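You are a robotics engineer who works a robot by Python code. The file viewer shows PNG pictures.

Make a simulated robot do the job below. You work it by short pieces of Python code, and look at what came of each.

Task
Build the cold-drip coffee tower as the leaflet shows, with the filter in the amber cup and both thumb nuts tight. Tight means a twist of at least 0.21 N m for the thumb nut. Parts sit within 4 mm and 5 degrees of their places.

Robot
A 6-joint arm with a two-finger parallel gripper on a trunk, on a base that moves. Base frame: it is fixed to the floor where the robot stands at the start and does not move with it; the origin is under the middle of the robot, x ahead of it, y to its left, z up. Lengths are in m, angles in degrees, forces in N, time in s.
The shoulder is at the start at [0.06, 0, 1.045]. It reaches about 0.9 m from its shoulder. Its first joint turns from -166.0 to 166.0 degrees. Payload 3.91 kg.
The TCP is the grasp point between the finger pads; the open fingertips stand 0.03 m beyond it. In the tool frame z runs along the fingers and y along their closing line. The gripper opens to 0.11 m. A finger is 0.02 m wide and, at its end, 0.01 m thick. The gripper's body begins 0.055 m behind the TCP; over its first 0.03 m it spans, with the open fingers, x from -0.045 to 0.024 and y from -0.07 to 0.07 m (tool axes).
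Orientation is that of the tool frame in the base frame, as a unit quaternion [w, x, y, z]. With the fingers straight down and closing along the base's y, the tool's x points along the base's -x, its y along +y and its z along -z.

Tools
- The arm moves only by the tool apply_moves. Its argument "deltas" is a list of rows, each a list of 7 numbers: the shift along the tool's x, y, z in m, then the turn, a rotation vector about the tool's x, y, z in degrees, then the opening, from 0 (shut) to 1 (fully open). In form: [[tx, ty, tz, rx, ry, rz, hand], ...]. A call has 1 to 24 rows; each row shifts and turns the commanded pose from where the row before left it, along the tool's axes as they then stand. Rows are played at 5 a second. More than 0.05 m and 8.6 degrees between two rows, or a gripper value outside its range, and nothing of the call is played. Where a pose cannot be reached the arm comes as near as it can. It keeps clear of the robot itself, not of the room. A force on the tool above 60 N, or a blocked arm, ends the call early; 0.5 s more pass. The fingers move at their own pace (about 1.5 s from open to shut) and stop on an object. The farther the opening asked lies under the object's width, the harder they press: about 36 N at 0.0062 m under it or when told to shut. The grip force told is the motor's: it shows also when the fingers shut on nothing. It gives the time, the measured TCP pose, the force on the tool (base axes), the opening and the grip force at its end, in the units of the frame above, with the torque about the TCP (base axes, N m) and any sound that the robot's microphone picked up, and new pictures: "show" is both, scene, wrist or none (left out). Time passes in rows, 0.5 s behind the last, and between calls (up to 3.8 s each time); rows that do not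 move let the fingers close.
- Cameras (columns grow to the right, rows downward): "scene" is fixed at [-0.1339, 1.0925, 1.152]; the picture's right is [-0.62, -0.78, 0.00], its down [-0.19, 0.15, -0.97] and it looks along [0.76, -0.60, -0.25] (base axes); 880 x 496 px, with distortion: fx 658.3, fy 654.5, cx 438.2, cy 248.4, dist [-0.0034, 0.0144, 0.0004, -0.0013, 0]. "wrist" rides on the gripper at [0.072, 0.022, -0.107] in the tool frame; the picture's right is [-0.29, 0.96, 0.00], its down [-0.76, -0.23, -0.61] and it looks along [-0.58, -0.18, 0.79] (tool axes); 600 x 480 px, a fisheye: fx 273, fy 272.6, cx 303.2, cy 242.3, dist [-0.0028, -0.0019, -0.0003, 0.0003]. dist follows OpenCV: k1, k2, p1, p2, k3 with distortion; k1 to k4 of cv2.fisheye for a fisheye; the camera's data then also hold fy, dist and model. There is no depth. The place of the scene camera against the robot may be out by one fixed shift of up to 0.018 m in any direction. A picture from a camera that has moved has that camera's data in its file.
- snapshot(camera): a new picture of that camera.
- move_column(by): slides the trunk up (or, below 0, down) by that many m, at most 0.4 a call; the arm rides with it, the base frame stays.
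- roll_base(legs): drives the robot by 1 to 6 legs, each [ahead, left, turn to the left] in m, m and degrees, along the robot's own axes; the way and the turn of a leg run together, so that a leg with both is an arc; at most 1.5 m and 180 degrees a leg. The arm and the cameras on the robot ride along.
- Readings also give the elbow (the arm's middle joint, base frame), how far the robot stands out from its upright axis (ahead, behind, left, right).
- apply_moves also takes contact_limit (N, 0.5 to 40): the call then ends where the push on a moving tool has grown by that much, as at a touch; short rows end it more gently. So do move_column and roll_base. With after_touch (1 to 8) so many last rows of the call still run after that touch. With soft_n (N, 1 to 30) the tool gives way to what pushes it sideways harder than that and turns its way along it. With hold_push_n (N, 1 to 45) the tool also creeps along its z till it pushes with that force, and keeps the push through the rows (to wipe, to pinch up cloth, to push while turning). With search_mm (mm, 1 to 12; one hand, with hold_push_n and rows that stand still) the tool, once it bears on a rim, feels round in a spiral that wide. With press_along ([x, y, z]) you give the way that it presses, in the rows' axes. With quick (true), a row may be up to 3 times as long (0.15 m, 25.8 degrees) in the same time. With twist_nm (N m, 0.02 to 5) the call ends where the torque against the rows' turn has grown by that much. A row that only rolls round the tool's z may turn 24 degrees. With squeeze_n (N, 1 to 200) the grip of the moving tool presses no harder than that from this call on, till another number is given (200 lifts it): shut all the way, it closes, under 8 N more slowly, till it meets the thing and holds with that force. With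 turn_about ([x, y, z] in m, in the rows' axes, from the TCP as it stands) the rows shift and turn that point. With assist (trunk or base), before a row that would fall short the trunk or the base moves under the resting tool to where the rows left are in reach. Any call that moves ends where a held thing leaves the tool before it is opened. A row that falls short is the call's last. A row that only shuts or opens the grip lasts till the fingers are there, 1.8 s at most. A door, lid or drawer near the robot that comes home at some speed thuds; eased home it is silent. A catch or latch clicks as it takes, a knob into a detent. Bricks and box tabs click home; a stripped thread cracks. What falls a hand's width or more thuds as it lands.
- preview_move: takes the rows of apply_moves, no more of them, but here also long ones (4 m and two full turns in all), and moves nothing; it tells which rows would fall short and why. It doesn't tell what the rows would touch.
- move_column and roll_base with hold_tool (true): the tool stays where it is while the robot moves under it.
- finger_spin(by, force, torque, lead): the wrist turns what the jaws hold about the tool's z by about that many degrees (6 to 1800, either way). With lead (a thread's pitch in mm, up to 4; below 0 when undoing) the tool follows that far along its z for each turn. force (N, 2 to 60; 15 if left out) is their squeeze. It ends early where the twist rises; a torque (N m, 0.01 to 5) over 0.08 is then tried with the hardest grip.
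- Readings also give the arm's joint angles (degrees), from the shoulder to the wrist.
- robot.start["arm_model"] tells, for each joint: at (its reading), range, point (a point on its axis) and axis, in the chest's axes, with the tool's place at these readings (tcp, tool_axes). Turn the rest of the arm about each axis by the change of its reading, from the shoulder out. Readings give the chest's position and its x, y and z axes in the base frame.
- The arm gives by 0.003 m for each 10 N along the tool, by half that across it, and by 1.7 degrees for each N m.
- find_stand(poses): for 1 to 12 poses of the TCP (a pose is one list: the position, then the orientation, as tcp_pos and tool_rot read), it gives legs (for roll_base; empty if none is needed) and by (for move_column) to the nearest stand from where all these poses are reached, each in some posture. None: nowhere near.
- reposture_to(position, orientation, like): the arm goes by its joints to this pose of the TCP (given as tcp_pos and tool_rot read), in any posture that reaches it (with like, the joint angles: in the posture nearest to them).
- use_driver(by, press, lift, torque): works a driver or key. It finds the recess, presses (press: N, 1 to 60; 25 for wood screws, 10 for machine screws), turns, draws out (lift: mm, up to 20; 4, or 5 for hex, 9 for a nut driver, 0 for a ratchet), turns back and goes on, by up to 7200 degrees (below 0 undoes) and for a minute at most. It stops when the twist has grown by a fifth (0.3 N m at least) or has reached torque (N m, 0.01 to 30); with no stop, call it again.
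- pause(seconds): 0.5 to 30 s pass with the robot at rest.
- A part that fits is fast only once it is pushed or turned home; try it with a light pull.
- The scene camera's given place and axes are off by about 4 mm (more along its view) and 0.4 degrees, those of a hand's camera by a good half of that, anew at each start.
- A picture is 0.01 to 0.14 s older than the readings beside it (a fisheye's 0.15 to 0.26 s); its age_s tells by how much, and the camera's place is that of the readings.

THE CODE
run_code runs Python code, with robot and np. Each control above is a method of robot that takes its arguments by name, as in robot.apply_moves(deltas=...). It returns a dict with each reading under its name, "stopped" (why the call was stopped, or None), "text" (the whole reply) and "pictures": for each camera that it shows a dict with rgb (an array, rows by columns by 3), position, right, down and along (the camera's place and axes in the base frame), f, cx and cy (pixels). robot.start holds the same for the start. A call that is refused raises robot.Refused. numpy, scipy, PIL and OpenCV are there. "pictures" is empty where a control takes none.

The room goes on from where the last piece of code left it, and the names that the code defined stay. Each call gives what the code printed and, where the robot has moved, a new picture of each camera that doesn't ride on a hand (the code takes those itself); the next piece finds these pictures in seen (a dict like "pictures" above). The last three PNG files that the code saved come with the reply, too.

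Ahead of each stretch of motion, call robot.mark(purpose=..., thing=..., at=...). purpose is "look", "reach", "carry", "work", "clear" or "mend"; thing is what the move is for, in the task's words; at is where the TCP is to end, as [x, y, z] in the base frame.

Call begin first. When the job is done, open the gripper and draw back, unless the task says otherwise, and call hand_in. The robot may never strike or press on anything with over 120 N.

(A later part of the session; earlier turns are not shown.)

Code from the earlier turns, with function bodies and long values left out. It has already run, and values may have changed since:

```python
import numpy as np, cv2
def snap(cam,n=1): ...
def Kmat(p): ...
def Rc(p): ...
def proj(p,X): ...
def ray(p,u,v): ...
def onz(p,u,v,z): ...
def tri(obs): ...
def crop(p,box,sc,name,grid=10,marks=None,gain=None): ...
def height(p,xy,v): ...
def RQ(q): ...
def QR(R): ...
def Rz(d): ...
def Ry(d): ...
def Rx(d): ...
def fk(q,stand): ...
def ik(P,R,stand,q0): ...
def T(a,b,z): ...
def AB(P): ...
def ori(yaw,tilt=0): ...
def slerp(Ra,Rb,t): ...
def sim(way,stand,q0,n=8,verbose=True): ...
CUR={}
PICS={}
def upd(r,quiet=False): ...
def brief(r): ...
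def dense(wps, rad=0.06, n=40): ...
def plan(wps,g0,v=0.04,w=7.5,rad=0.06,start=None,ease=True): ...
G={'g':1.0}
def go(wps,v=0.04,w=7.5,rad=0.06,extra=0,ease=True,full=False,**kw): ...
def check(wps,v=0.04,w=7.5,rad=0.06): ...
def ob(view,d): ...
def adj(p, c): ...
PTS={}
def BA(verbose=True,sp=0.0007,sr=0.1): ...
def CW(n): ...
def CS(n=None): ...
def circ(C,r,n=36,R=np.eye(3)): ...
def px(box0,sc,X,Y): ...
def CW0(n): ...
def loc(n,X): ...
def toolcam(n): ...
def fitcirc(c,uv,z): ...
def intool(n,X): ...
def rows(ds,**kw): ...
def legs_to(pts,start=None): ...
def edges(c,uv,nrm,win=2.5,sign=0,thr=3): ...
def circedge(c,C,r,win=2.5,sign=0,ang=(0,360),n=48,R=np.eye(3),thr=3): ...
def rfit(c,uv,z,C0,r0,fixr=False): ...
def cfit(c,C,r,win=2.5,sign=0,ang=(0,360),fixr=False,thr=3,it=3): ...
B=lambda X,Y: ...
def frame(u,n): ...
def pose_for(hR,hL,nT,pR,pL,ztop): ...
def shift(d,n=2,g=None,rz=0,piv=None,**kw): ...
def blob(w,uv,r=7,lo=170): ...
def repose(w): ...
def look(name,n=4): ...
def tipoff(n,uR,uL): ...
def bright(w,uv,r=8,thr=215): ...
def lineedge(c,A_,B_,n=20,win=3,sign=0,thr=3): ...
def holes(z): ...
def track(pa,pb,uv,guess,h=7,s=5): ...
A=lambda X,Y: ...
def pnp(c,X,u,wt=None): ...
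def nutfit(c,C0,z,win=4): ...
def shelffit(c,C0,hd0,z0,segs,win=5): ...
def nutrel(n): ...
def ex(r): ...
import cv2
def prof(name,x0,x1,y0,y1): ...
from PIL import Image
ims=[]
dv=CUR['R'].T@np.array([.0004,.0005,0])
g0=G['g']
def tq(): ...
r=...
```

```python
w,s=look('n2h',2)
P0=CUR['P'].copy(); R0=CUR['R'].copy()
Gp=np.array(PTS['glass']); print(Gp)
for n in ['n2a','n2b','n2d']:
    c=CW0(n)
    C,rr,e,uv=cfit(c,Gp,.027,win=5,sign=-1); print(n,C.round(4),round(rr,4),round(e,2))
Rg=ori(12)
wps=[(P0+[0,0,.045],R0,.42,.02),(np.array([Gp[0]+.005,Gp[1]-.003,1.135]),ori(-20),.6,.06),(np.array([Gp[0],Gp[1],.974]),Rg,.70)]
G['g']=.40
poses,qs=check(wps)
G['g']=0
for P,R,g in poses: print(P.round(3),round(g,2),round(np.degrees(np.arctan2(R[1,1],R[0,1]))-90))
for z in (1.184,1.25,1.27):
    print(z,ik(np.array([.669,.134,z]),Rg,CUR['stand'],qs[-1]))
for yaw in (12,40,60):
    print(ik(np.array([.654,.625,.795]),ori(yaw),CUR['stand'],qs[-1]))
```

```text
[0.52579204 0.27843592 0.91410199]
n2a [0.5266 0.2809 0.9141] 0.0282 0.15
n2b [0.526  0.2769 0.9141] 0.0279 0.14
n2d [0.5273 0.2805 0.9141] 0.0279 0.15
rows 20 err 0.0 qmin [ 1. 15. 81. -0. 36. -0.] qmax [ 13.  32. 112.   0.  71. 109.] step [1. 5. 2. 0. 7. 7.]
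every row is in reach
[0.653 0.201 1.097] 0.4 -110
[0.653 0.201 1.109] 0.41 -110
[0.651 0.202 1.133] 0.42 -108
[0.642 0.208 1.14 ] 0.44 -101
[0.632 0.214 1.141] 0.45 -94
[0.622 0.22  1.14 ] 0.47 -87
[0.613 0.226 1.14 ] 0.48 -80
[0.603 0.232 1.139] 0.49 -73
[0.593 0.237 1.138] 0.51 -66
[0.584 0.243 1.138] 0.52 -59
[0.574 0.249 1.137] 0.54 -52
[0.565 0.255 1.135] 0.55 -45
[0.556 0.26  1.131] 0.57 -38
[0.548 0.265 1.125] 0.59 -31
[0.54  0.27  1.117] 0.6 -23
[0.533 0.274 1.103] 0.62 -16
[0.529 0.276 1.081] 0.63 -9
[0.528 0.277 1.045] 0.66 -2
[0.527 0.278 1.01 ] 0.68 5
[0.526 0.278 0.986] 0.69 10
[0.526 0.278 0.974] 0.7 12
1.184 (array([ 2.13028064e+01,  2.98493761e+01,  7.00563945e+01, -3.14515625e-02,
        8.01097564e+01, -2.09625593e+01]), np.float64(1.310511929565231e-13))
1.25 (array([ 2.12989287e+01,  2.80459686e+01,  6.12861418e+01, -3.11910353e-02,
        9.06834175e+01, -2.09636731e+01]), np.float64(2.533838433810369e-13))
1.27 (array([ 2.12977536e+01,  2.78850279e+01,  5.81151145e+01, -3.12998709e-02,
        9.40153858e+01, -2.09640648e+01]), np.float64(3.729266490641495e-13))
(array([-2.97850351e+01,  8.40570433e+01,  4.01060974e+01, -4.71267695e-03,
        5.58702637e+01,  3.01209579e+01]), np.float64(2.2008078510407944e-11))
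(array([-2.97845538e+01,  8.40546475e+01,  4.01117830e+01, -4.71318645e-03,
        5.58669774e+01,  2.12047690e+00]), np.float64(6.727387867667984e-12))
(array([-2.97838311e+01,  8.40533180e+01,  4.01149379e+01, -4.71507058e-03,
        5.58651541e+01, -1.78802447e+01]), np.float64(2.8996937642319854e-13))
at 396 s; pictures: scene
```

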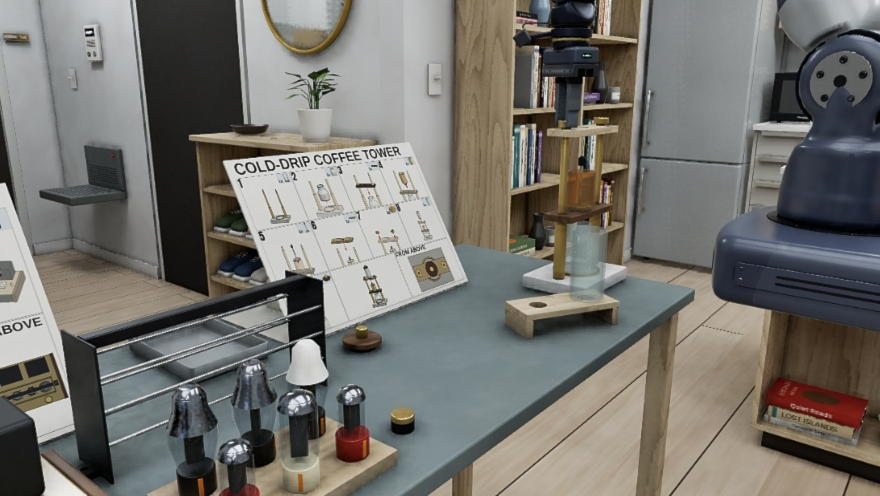

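```python
robot.mark(purpose='clear',thing='thumb nut',at=[0.653,0.201,1.14])
r=rows([[0,0,0,0,0,0,.40]])
robot.mark(purpose='reach',thing='glass reservoir',at=[float(Gp[0]),float(Gp[1]),0.922])
r=go(wps,extra=2)
w,s=look('g1',6); c=CW0('g1')
C,rr,e,uv=cfit(c,Gp,.028,win=6,sign=-1); print(C.round(4),rr,e,'rel',(c['R'].T@(C-c['P'])).round(4))
crop(w,(200,100,410,300),5,'a.png',10,marks=uv)
crop(s,(490,90,660,340),4,'c.png',10)
```

```text
t 397.1 stop: None P [0.6552, 0.1999, 1.0964] q [-0.001, 0.823, 0.568, 0.003] F [-1.0, -0.2, 0.6] T [0.02, 0.04, -0.02] w 0.0445 g 0.0 j [13.4, 31.7, 0.0, 83.0, 0.3, 65.1, 109.6]
['mean force: [0.11, 0.34, -0.72]', "joints allow a turn about the tool's z of: [60.0, -280.0]"]
t 401.8 stop: None P [0.5237, 0.2789, 0.9744] q [-0.001, -0.105, 0.995, -0.001] F [-0.2, -0.5, -0.6] T [0.03, -0.02, -0.05] w 0.0766 g 0.1 j [-0.1, 31.6, 0.0, 112.8, -0.1, 35.6, 0.5]
['mean force: [0.02, 0.5, 0.22]', "joints allow a turn about the tool's z of: [170.0, -170.0]"]
[0.5265 0.2791 0.9141] 0.027819203107300978 0.07070333181896996 rel [-0.0026 -0.0016  0.0607]
at 402 s; pictures: scene, a.png, c.png
```

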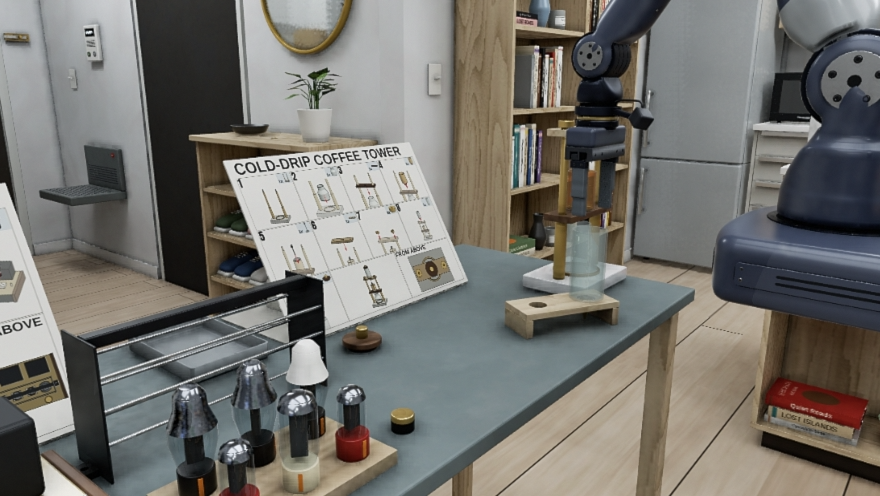

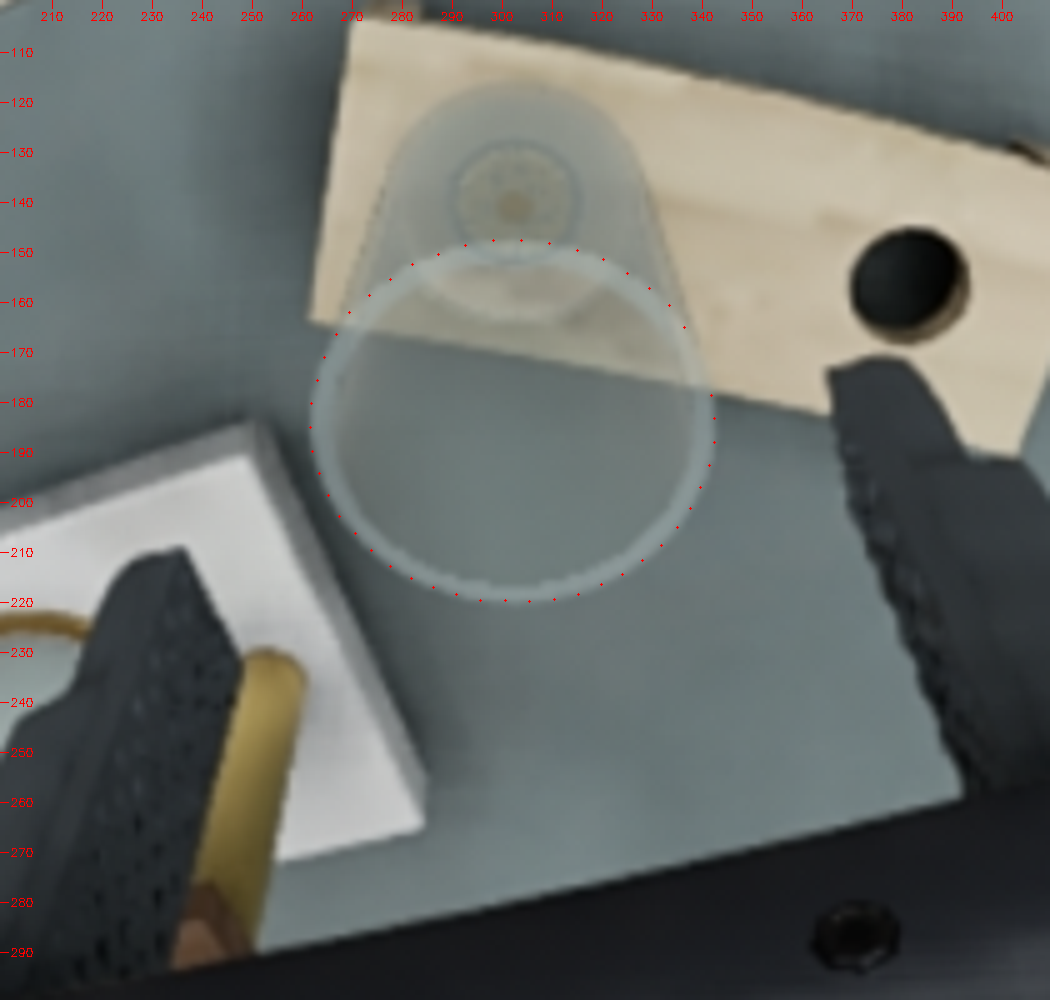

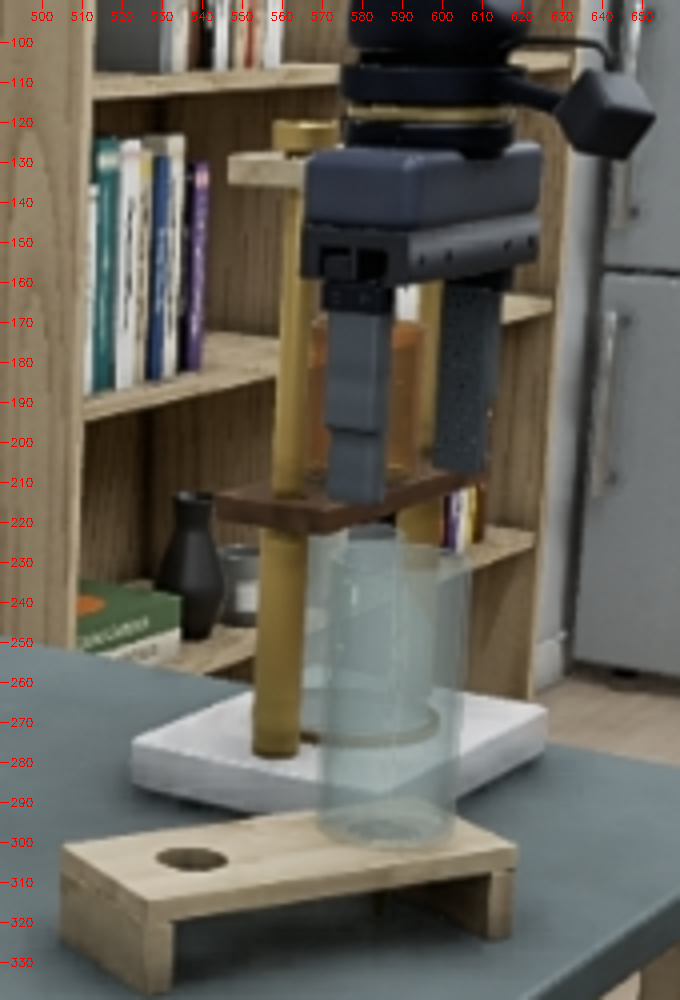

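```python
dv=np.array([-.0020,-.0013,.0545])
ks=[.12,.22,.26,.22,.12,.06,0,0]
gs=[.70,.69,.68,.66,.64,.62,.62,.62]
r=rows([[*(dv*k),0,0,0,g] for k,g in zip(ks,gs)])
w,s=look('g2',6); c=CW0('g2')
C,rr,e,uv=cfit(c,c['P']+c['R']@[0,0,.006],.0278,win=6,sign=-1); print(C.round(4),rr,e,'rel',(c['R'].T@(C-c['P'])).round(4))
crop(w,(200,100,410,300),5,'a.png',10,marks=uv)
crop(s,(490,150,660,340),5,'c.png',10)
```

```text
t 403.9 stop: None P [0.5278, 0.2779, 0.9191] q [0.001, -0.104, 0.995, -0.002] F [-0.5, 0.6, 0.4] T [0.0, 0.01, 0.01] w 0.0681 g 0.1 j [0.5, 41.1, 0.0, 112.5, -0.1, 26.2, 0.0]
['mean force: [0.2, -0.35, -0.08]', "joints allow a turn about the tool's z of: [170.0, -170.0]"]
[0.5269 0.2784 0.9129] 0.027905588382787477 0.07246363653274496 rel [0.001  0.0017 0.006 ]
at 404 s; pictures: scene, a.png, c.png
```

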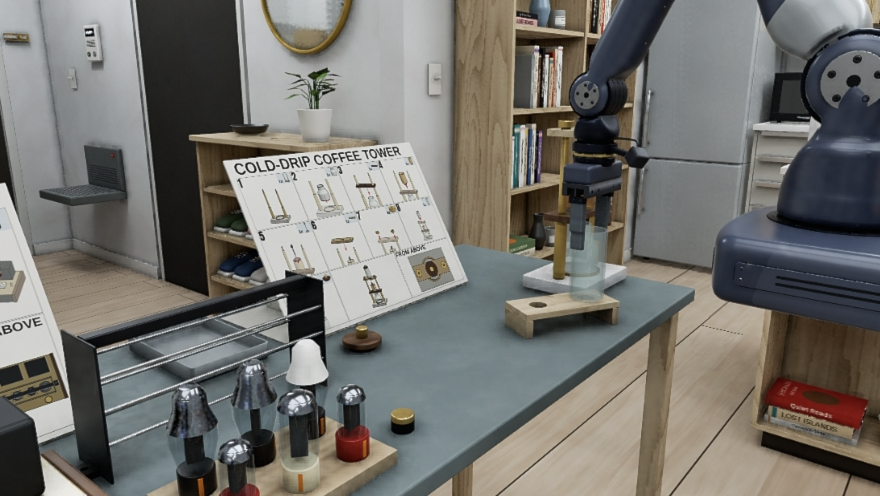

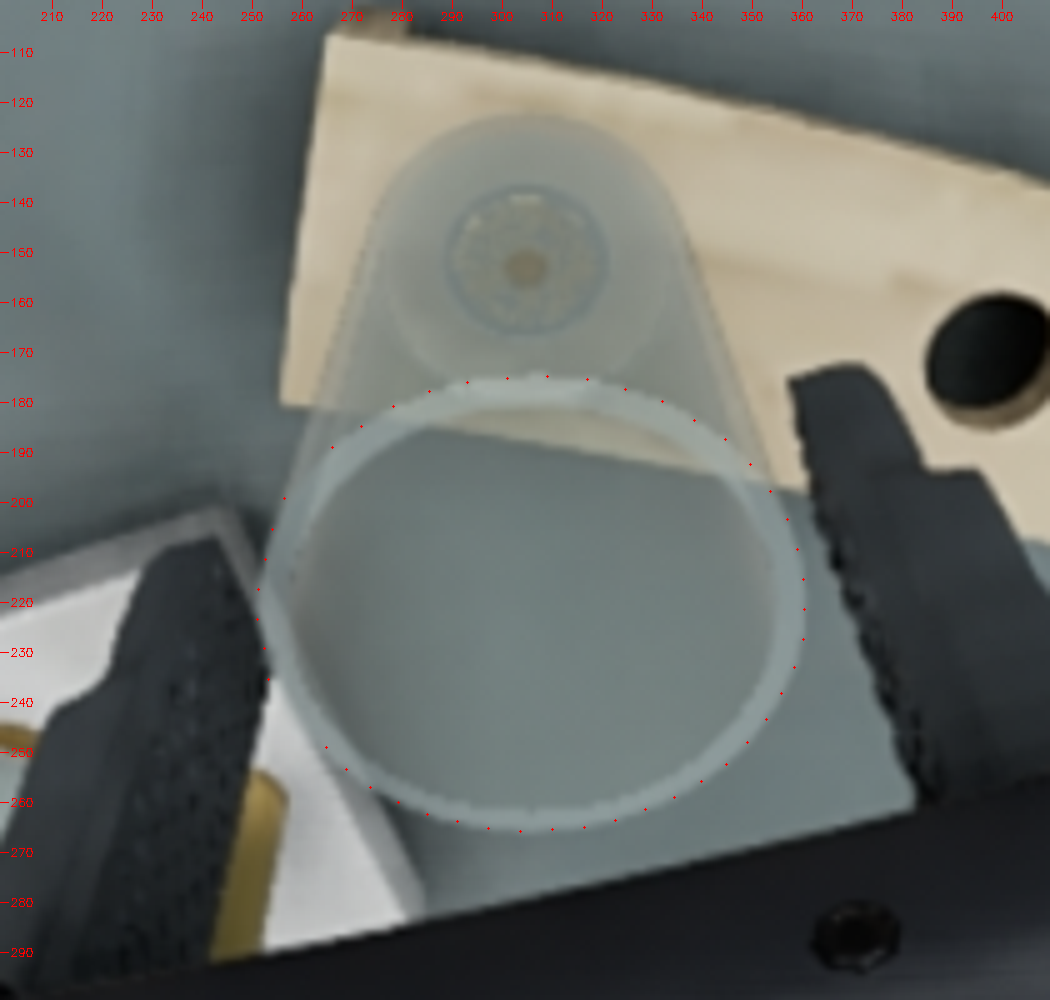

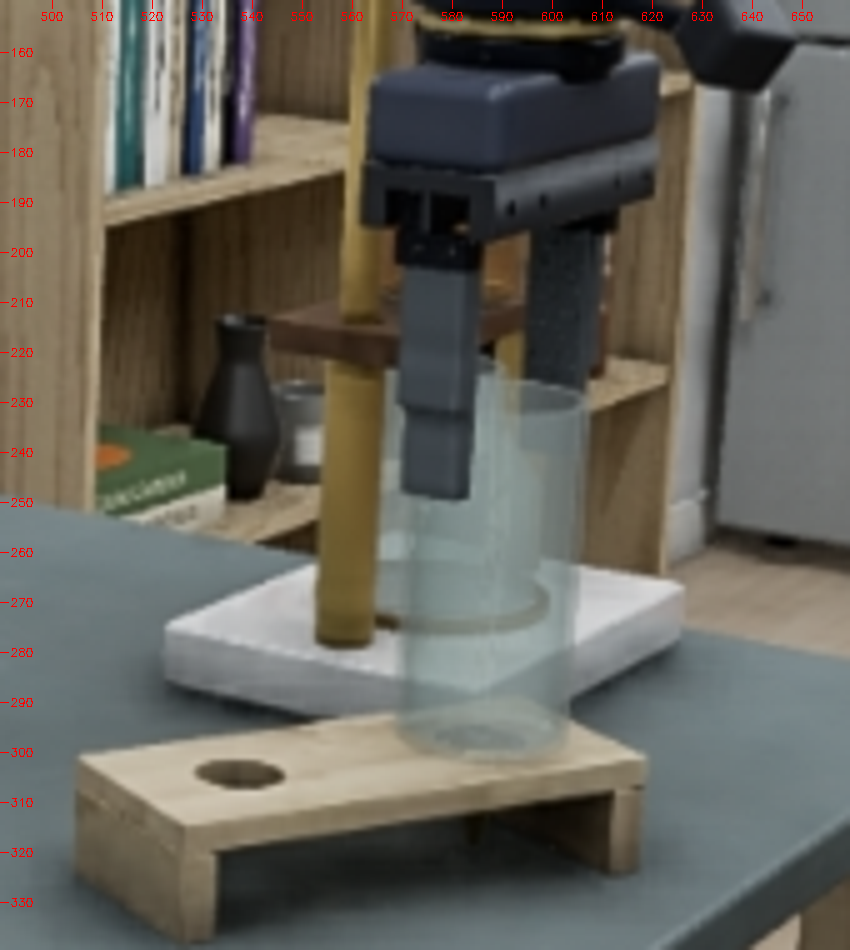

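```python
r=rows([[.0004,.0009,0,0,0,0,.58],[0,0,0,0,0,0,0],[0,0,0,0,0,0,0]],squeeze_n=20)
w,s=look('g3',6); c=CW0('g3')
C,rr,e,uv=cfit(c,c['P']+c['R']@[0,0,.006],.0278,win=5,sign=-1); print(C.round(4),rr,e,'rel',(c['R'].T@(C-c['P'])).round(4))
Cb,rb,eb,uvb=cfit(c,c['P']+c['R']@[0,0,.117],.0135,win=4,sign=1); print(Cb.round(4),rb,eb,'rel',(c['R'].T@(Cb-c['P'])).round(4))
crop(w,(220,100,390,280),6,'a.png',10,marks=np.vstack([uv,uvb]))
```

```text
t 405.3 stop: None P [0.5269, 0.2797, 0.9197] q [0.0, -0.103, 0.995, -0.003] F [0.0, 0.6, 0.1] T [-0.01, -0.05, 0.02] w 0.0557 g 17.6 j [0.1, 41.2, 0.0, 112.6, -0.3, 26.2, 0.5]
['mean force: [-0.05, 0.03, 0.26]', "joints allow a turn about the tool's z of: [170.0, -170.0]"]
[0.5268 0.2787 0.9122] 0.02805666919701696 0.08280778403786833 rel [-0.     -0.0007  0.006 ]
[0.5252 0.2792 0.8012] 0.014296619284758533 0.06556191556099031 rel [0.0015 0.0004 0.117 ]
at 405 s; pictures: scene, a.png
```

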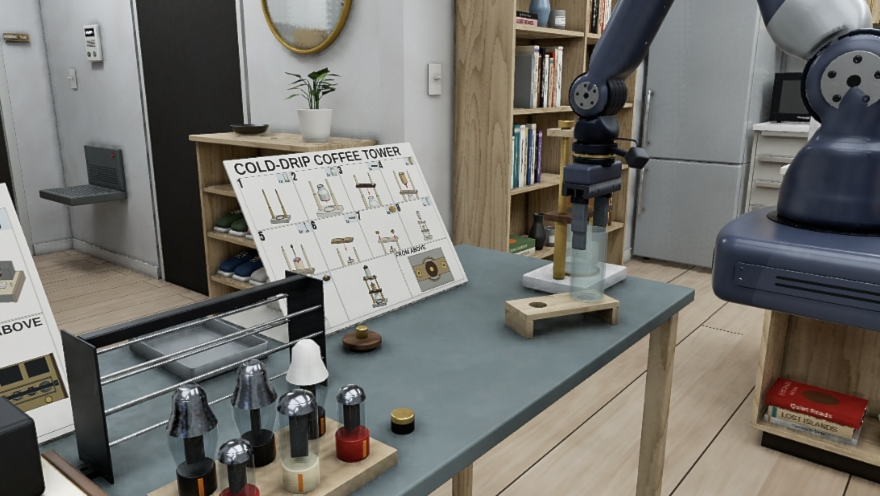

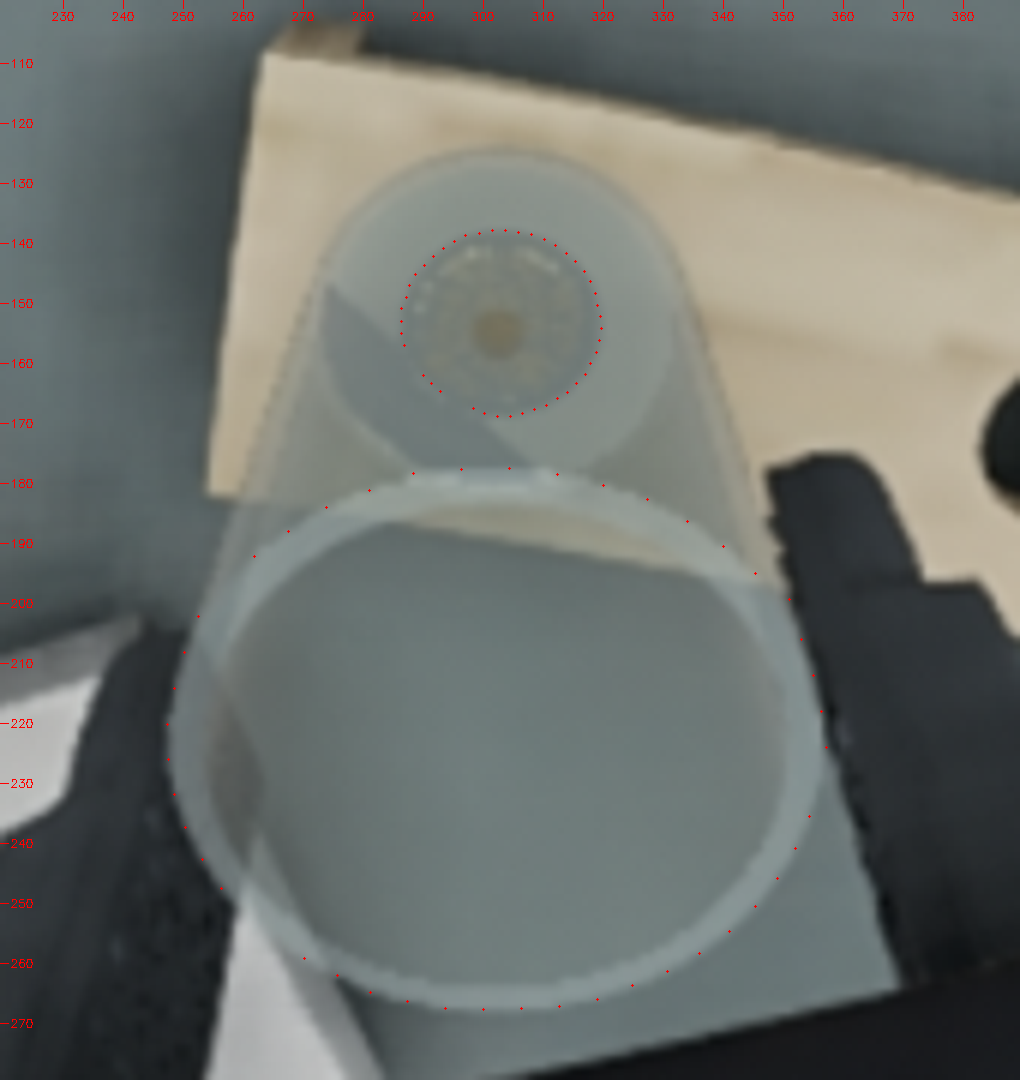

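```python
P0=CUR['P'].copy(); R0=CUR['R'].copy()
HC=np.array([.669,.1338,1.0615])
robot.mark(purpose='carry',thing='glass reservoir',at=[.669,.1338,1.181])
r=rows([[0,0,-d,0,0,0,0] for d in (.002,.004,.006,.009,.012,.015)])
P1=P0+[0,0,.048]; CUR['P']=P1.copy(); CUR['R']=R0.copy()
assert not r['stopped'] and np.linalg.norm(r['force'])<5
wps=[(np.array([P0[0]+.005,P0[1]-.015,1.265]),Rg,0,.09),(np.array([HC[0],HC[1],1.265]),Rg,0,.015),(np.array([HC[0],HC[1],1.25]),Rg,0)]
poses,qs=check(wps)
for P,R,g in poses: print(P.round(3),np.round(AB(P),3))
w,s=look('g4',4)
CUR['P']=P1.copy(); CUR['R']=R0.copy()
crop(s,(540,150,660,340),5,'c.png',10)
```

```text
t 407.1 stop: None P [0.5259, 0.2782, 0.9703] q [0.0, -0.103, 0.995, -0.003] F [0.1, 1.1, -2.4] T [0.05, 0.02, -0.03] w 0.0557 g 17.7 j [0.1, 32.7, 0.0, 112.3, -0.2, 35.0, 0.5]
["joints allow a turn about the tool's z of: [170.0, -170.0]"]
rows 14 err 0.0 qmin [  0.   8.  60.  -0.  34. -21.] qmax [ 21.  34. 112.  -0.  93.   0.] step [4. 5. 7. 0. 7. 4.]
every row is in reach
[0.527 0.279 0.966] [0.085 0.298 0.966]
[0.527 0.279 0.979] [0.085 0.298 0.979]
[0.527 0.277 1.005] [0.085 0.296 1.005]
[0.528 0.275 1.044] [0.085 0.294 1.044]
[0.529 0.274 1.083] [0.085 0.292 1.083]
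[0.529 0.272 1.122] [0.085 0.29  1.122]
[0.53  0.27  1.161] [0.086 0.288 1.161]
[0.532 0.266 1.2  ] [0.087 0.284 1.2  ]
[0.543 0.255 1.235] [0.095 0.271 1.235]
[0.565 0.233 1.258] [0.112 0.245 1.258]
[0.592 0.207 1.265] [0.133 0.213 1.265]
[0.621 0.18  1.265] [0.155 0.181 1.265]
[0.649 0.153 1.265] [0.177 0.149 1.265]
[0.667 0.135 1.262] [0.192 0.128 1.262]
[0.669 0.134 1.25 ] [0.193 0.126 1.25 ]
at 407 s; pictures: scene, c.png
```

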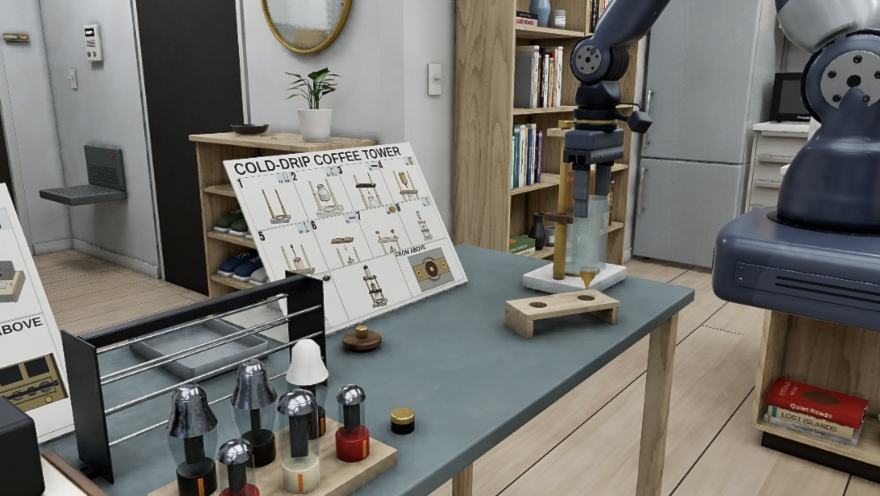

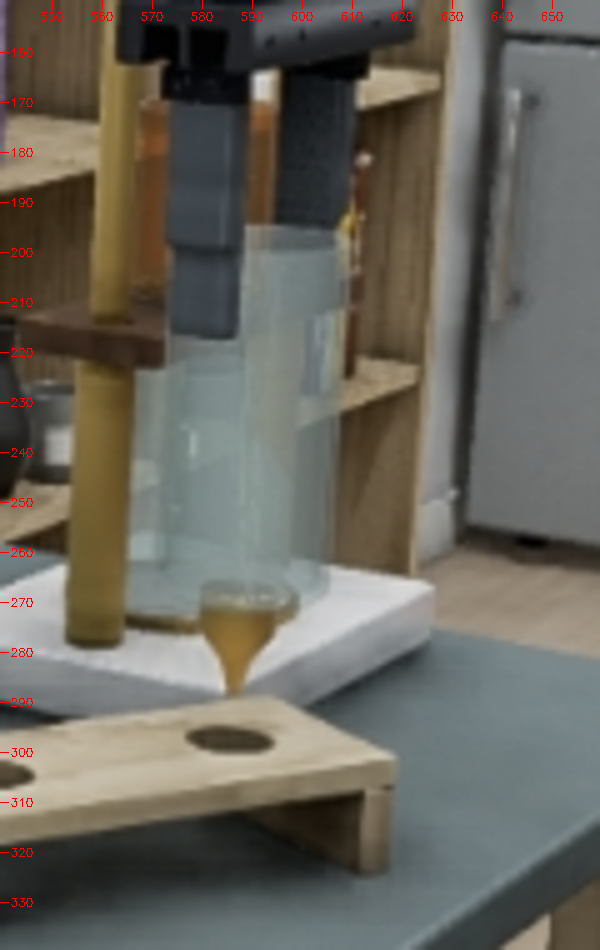

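```python
wps=[(np.array([P0[0]+.005,P0[1]-.015,1.26]),Rg,0,.09),(np.array([HC[0],HC[1],1.26]),Rg,0,.015),(np.array([HC[0],HC[1],1.238]),Rg,0)]
r=go(wps,extra=2)
w,s=look('g5',8); c=CW0('g5')
print(c['P'],c['R'][:,2])
U=Rz(102.6)[:,0]
mk=np.vstack([proj(c,circ(HC,.0133)),proj(c,circ(HC+U*.0675+[0,0,.0157],.0133)),proj(c,circ(HC-U*.0675+[0,0,.0157],.0133))])
crop(w,(190,80,420,280),5,'a.png',10,marks=mk)
crop(s,(540,10,640,150),7,'c.png',10)
```

```text
t 410.4 stop: None P [0.6702, 0.1345, 1.2387] q [0.0, -0.103, 0.995, -0.003] F [-0.2, -0.1, -2.4] T [0.01, 0.01, -0.01] w 0.0557 g 17.7 j [21.1, 28.0, 0.0, 63.0, -0.1, 88.9, -20.7]
['mean force: [0.01, -0.3, -2.38]', "joints allow a turn about the tool's z of: [190.0, -150.0]"]
[0.66997527 0.13351261 1.24014922] [-1.69340332e-04 -2.45438117e-03 -9.99996974e-01]
at 410 s; pictures: scene, a.png, c.png
```

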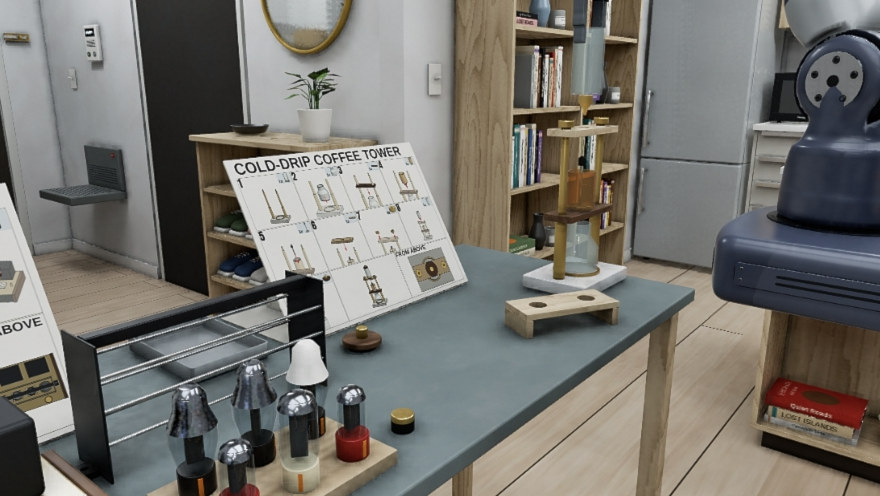

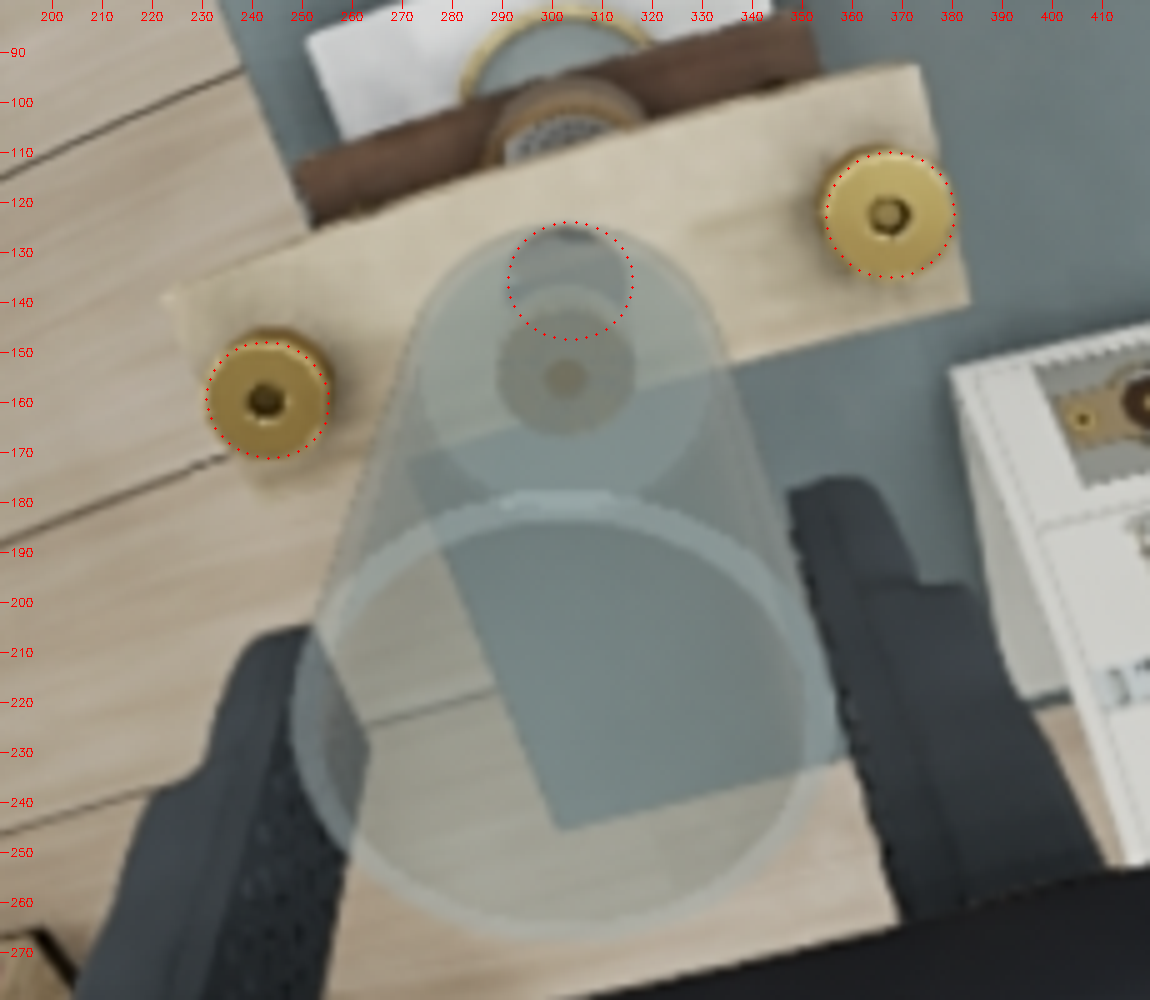

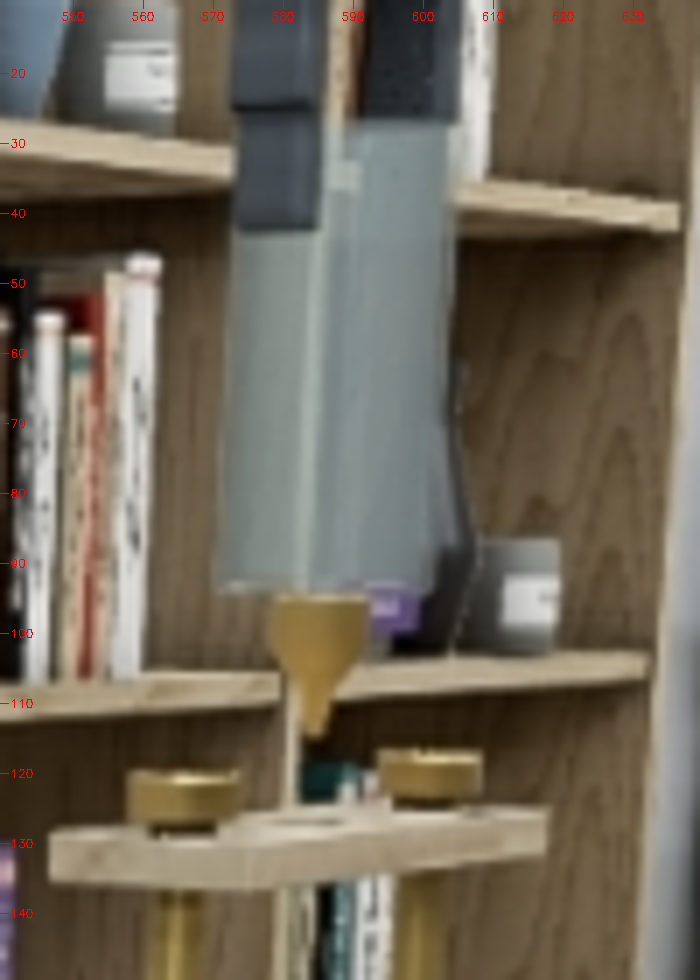

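```python
def resrel(n,zn=1.0775):
    c=CW0(n); U=Rz(102.6)[:,0]
    pts=[]
    for sg in (1,-1):
        C0=HC+sg*U*.0675; C0[2]=zn
        Cn,rn,en,uvn=cfit(c,C0,.0042,win=2.5,sign=1); pts.append((Cn,rn,en,uvn))
    # height from known spacing
    sep=np.linalg.norm(pts[0][0]-pts[1][0]); cam=np.array(c['position']) if 'position' in c else None
    k=.135/sep; M=(pts[0][0]+pts[1][0])/2; M2=cam+(M-cam)*k
    Cv,rv,ev,uvv=cfit(c,c['P']+c['R']@[0.0008,0,.119],.0125,win=2.5,sign=1)
    print(n,'sep',round(sep,4),'mid',M.round(4),M2.round(4),'valve',Cv.round(4),round(rv,4),round(ev,2),'tool',(c['R'].T@(Cv-c['P'])).round(4),'mid-valve mm',((M-Cv)[:2]*1e3).round(2),((M2-Cv)[:2]*1e3).round(2))
    crop(PICS[n][0],(190,80,420,280),5,'a.png',10,marks=np.vstack([pts[0][3],pts[1][3],uvv]))
    return M-Cv
print(CW0('g5').keys())
d=resrel('g5')
c=CW0('g5'); Ch,rh,eh,uvh=cfit(c,HC,.0133,win=2,sign=1,fixr=True); print(Ch,rh,eh)
```

```text
dict_keys(['position', 'right', 'down', 'along', 'f', 'cx', 'cy', 'fy', 'dist', 'model', 'age_s', 'rgb', 'P', 'R', 'w'])
g5 sep 0.1347 mid [0.6689 0.1335 1.0775] [0.669  0.1334 1.0768] valve [0.6696 0.1328 1.1212] 0.012 0.19 tool [ 0.0004 -0.0004  0.119 ] mid-valve mm [-0.78  0.67] [-0.59  0.66]
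[0.669709   0.13274404 1.0615    ] 0.0133 0.11262511153487843
at 410 s; pictures: a.png
```

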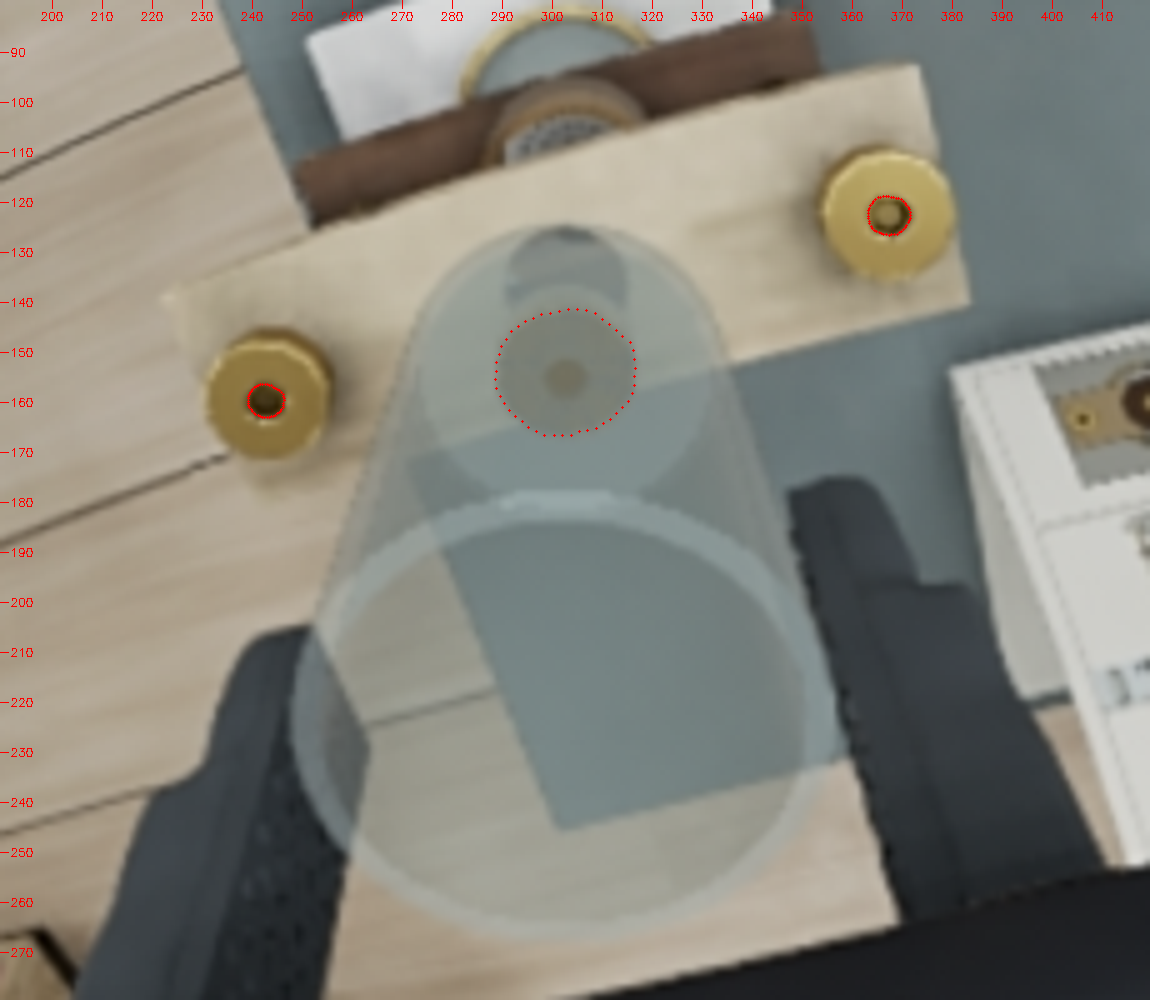

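```python
dv=CUR['R'].T@np.array([-.0003,.0003,0])
r=rows([[dv[0],dv[1],.005,0,0,0,0]]+[[0,0,.005,0,0,0,0]]*9+[[0,0,.003,0,0,0,0]]*2+[[0,0,.0015,0,0,0,0]]*6,contact_limit=4)
w,s=look('g6',8)
d=resrel('g6')
crop(s,(540,30,640,170),7,'c.png',10)
```

```text
t 414.2 stop: stopped in row 16: the force on the tool changed by as much as was asked; the commanded pose now lies on the row's line, as far along as the tool got P [0.6696, 0.1337, 1.1797] q [-0.002, -0.105, 0.994, 0.002] F [0.2, 0.9, -1.3] T [0.06, -0.02, 0.0] w 0.0557 g 17.7 j [21.3, 29.8, 0.0, 70.4, 0.1, 80.0, -20.9]
["joints allow a turn about the tool's z of: [190.0, -150.0]", "stopped in row 16: the force on the tool changed by as much as was asked; the commanded pose now lies on the row's line, as far along as the tool got"]
g6 sep 0.1342 mid [0.6688 0.134  1.0775] [0.6693 0.1339 1.0763] valve [0.6702 0.1332 1.0624] 0.0131 0.25 tool [-0.0012 -0.0013  0.119 ] mid-valve mm [-1.4   0.74] [-0.95  0.71]
at 414 s; pictures: scene, a.png, c.png
```

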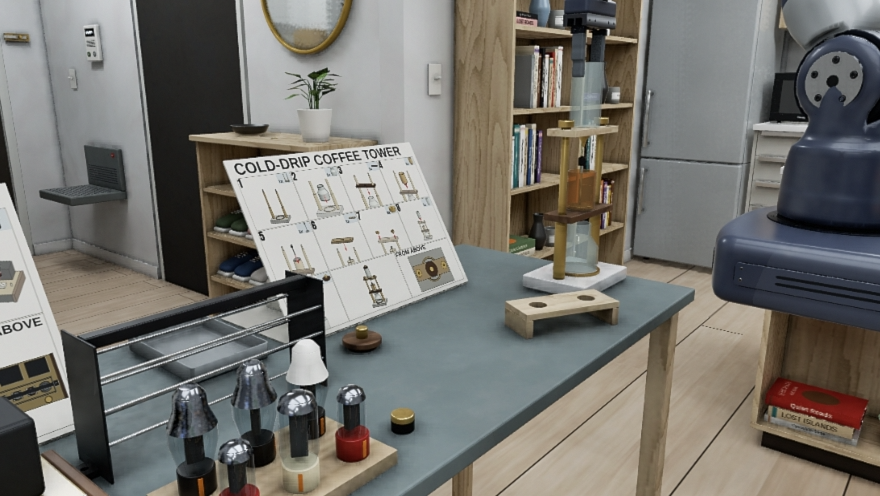

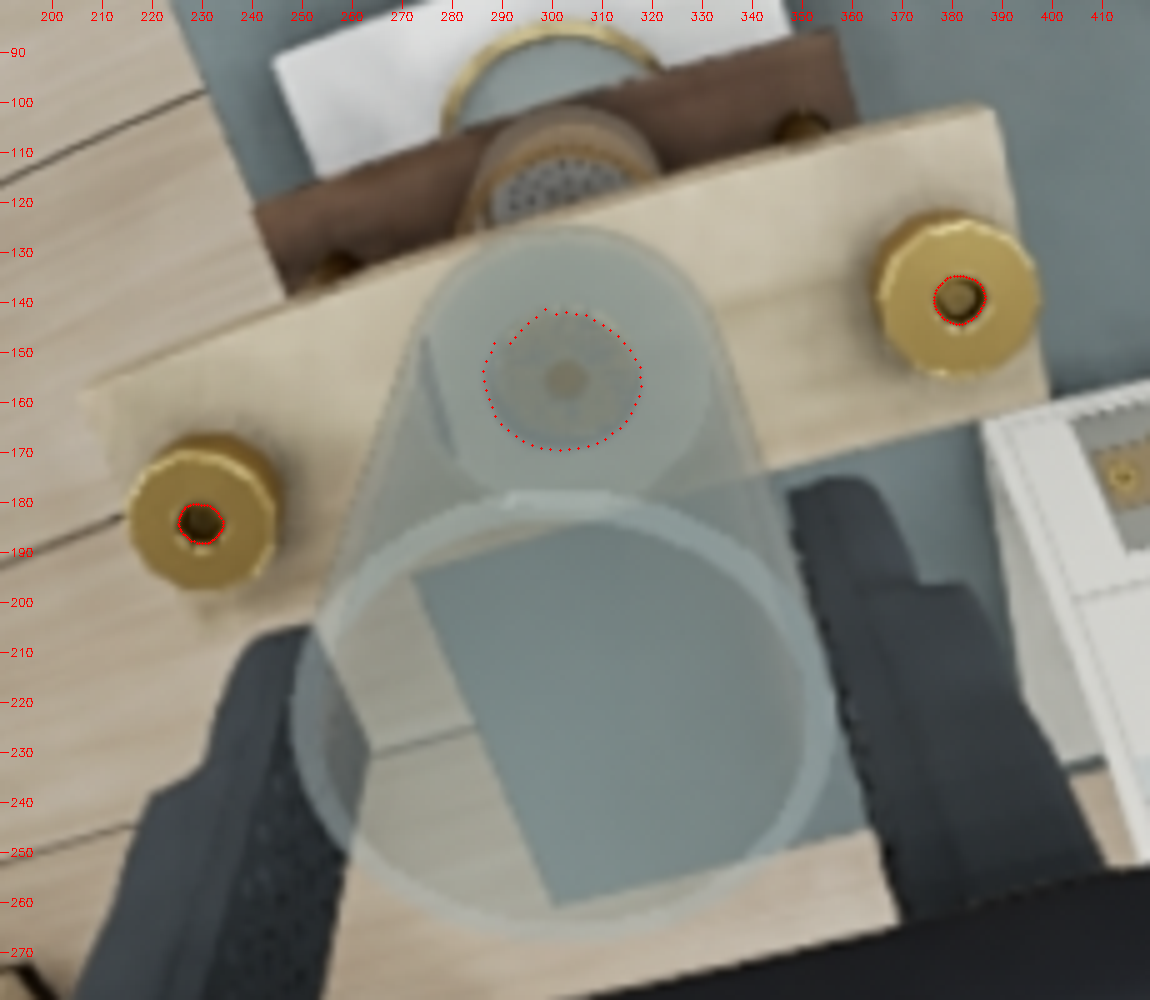

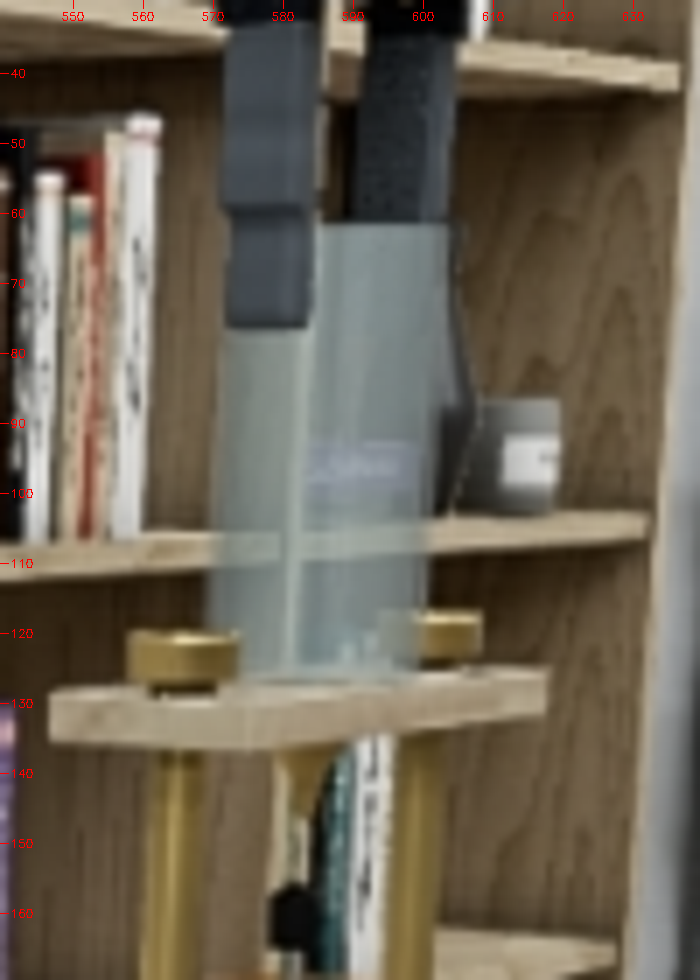

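```python
w,s=PICS['g6']
cs=CS()
L=np.array(PTS['lid']); print(L,AB(L))
try:
    mk=np.vstack([proj(cs,circ(L,.0085)),proj(cs,circ([L[0],L[1],.776],.03)),proj(cs,circ([L[0],L[1],.759],.024))])
except Exception as e:
    print(e); mk=None
crop(s,(335,315,392,360),18,'a.png',5,marks=mk)
crop(s,(335,315,392,360),18,'b.png',5)
P0=CUR['P'].copy(); R0=CUR['R'].copy()
Rl=ori(20)
wpsL=[(P0+[0,0,.055],R0,.68,.02),(np.array([.655,.36,1.20]),Rl,.5,.12),(np.array([L[0]-.003,L[1]-.015,.95]),Rl,.38,.06),(np.array([L[0],L[1],.855]),Rl,.36)]
G['g']=.68
poses,qs=check(wpsL); G['g']=0
for P,R,g in poses: print(P.round(3),np.round(AB(P),3),round(g,2))
```

```text
[0.65410477 0.62492532 0.79006661] [0.2821845  0.60904753 0.79006661]
rows 20 err 0.0 qmin [-30.  27.  44.  -0.  59. -21.] qmax [21. 77. 70.  0. 88. 22.] step [5. 5. 4. 0. 4. 3.]
every row is in reach
[0.669 0.134 1.181] [0.193 0.126 1.181] 0.68
[0.669 0.134 1.195] [0.193 0.126 1.195] 0.68
[0.669 0.134 1.221] [0.193 0.126 1.221] 0.68
[0.667 0.167 1.231] [0.198 0.158 1.231] 0.65
[0.665 0.206 1.225] [0.204 0.197 1.225] 0.62
[0.662 0.245 1.219] [0.21  0.236 1.219] 0.59
[0.66  0.284 1.21 ] [0.216 0.274 1.21 ] 0.56
[0.658 0.321 1.198] [0.222 0.311 1.198] 0.53
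[0.656 0.357 1.181] [0.228 0.347 1.181] 0.5
[0.655 0.391 1.16 ] [0.234 0.38  1.16 ] 0.48
[0.654 0.422 1.136] [0.239 0.411 1.136] 0.47
[0.654 0.451 1.109] [0.245 0.439 1.109] 0.46
[0.653 0.479 1.081] [0.25  0.467 1.081] 0.44
[0.653 0.507 1.053] [0.256 0.494 1.053] 0.43
[0.652 0.535 1.025] [0.261 0.522 1.025] 0.42
[0.652 0.563 0.997] [0.267 0.549 0.997] 0.4
[0.652 0.589 0.967] [0.272 0.575 0.967] 0.39
[0.652 0.609 0.933] [0.277 0.594 0.933] 0.38
[0.653 0.619 0.894] [0.28  0.603 0.894] 0.37
[0.654 0.623 0.868] [0.281 0.607 0.868] 0.36
[0.654 0.625 0.855] [0.282 0.609 0.855] 0.36
at 414 s; pictures: scene, a.png, b.png
```

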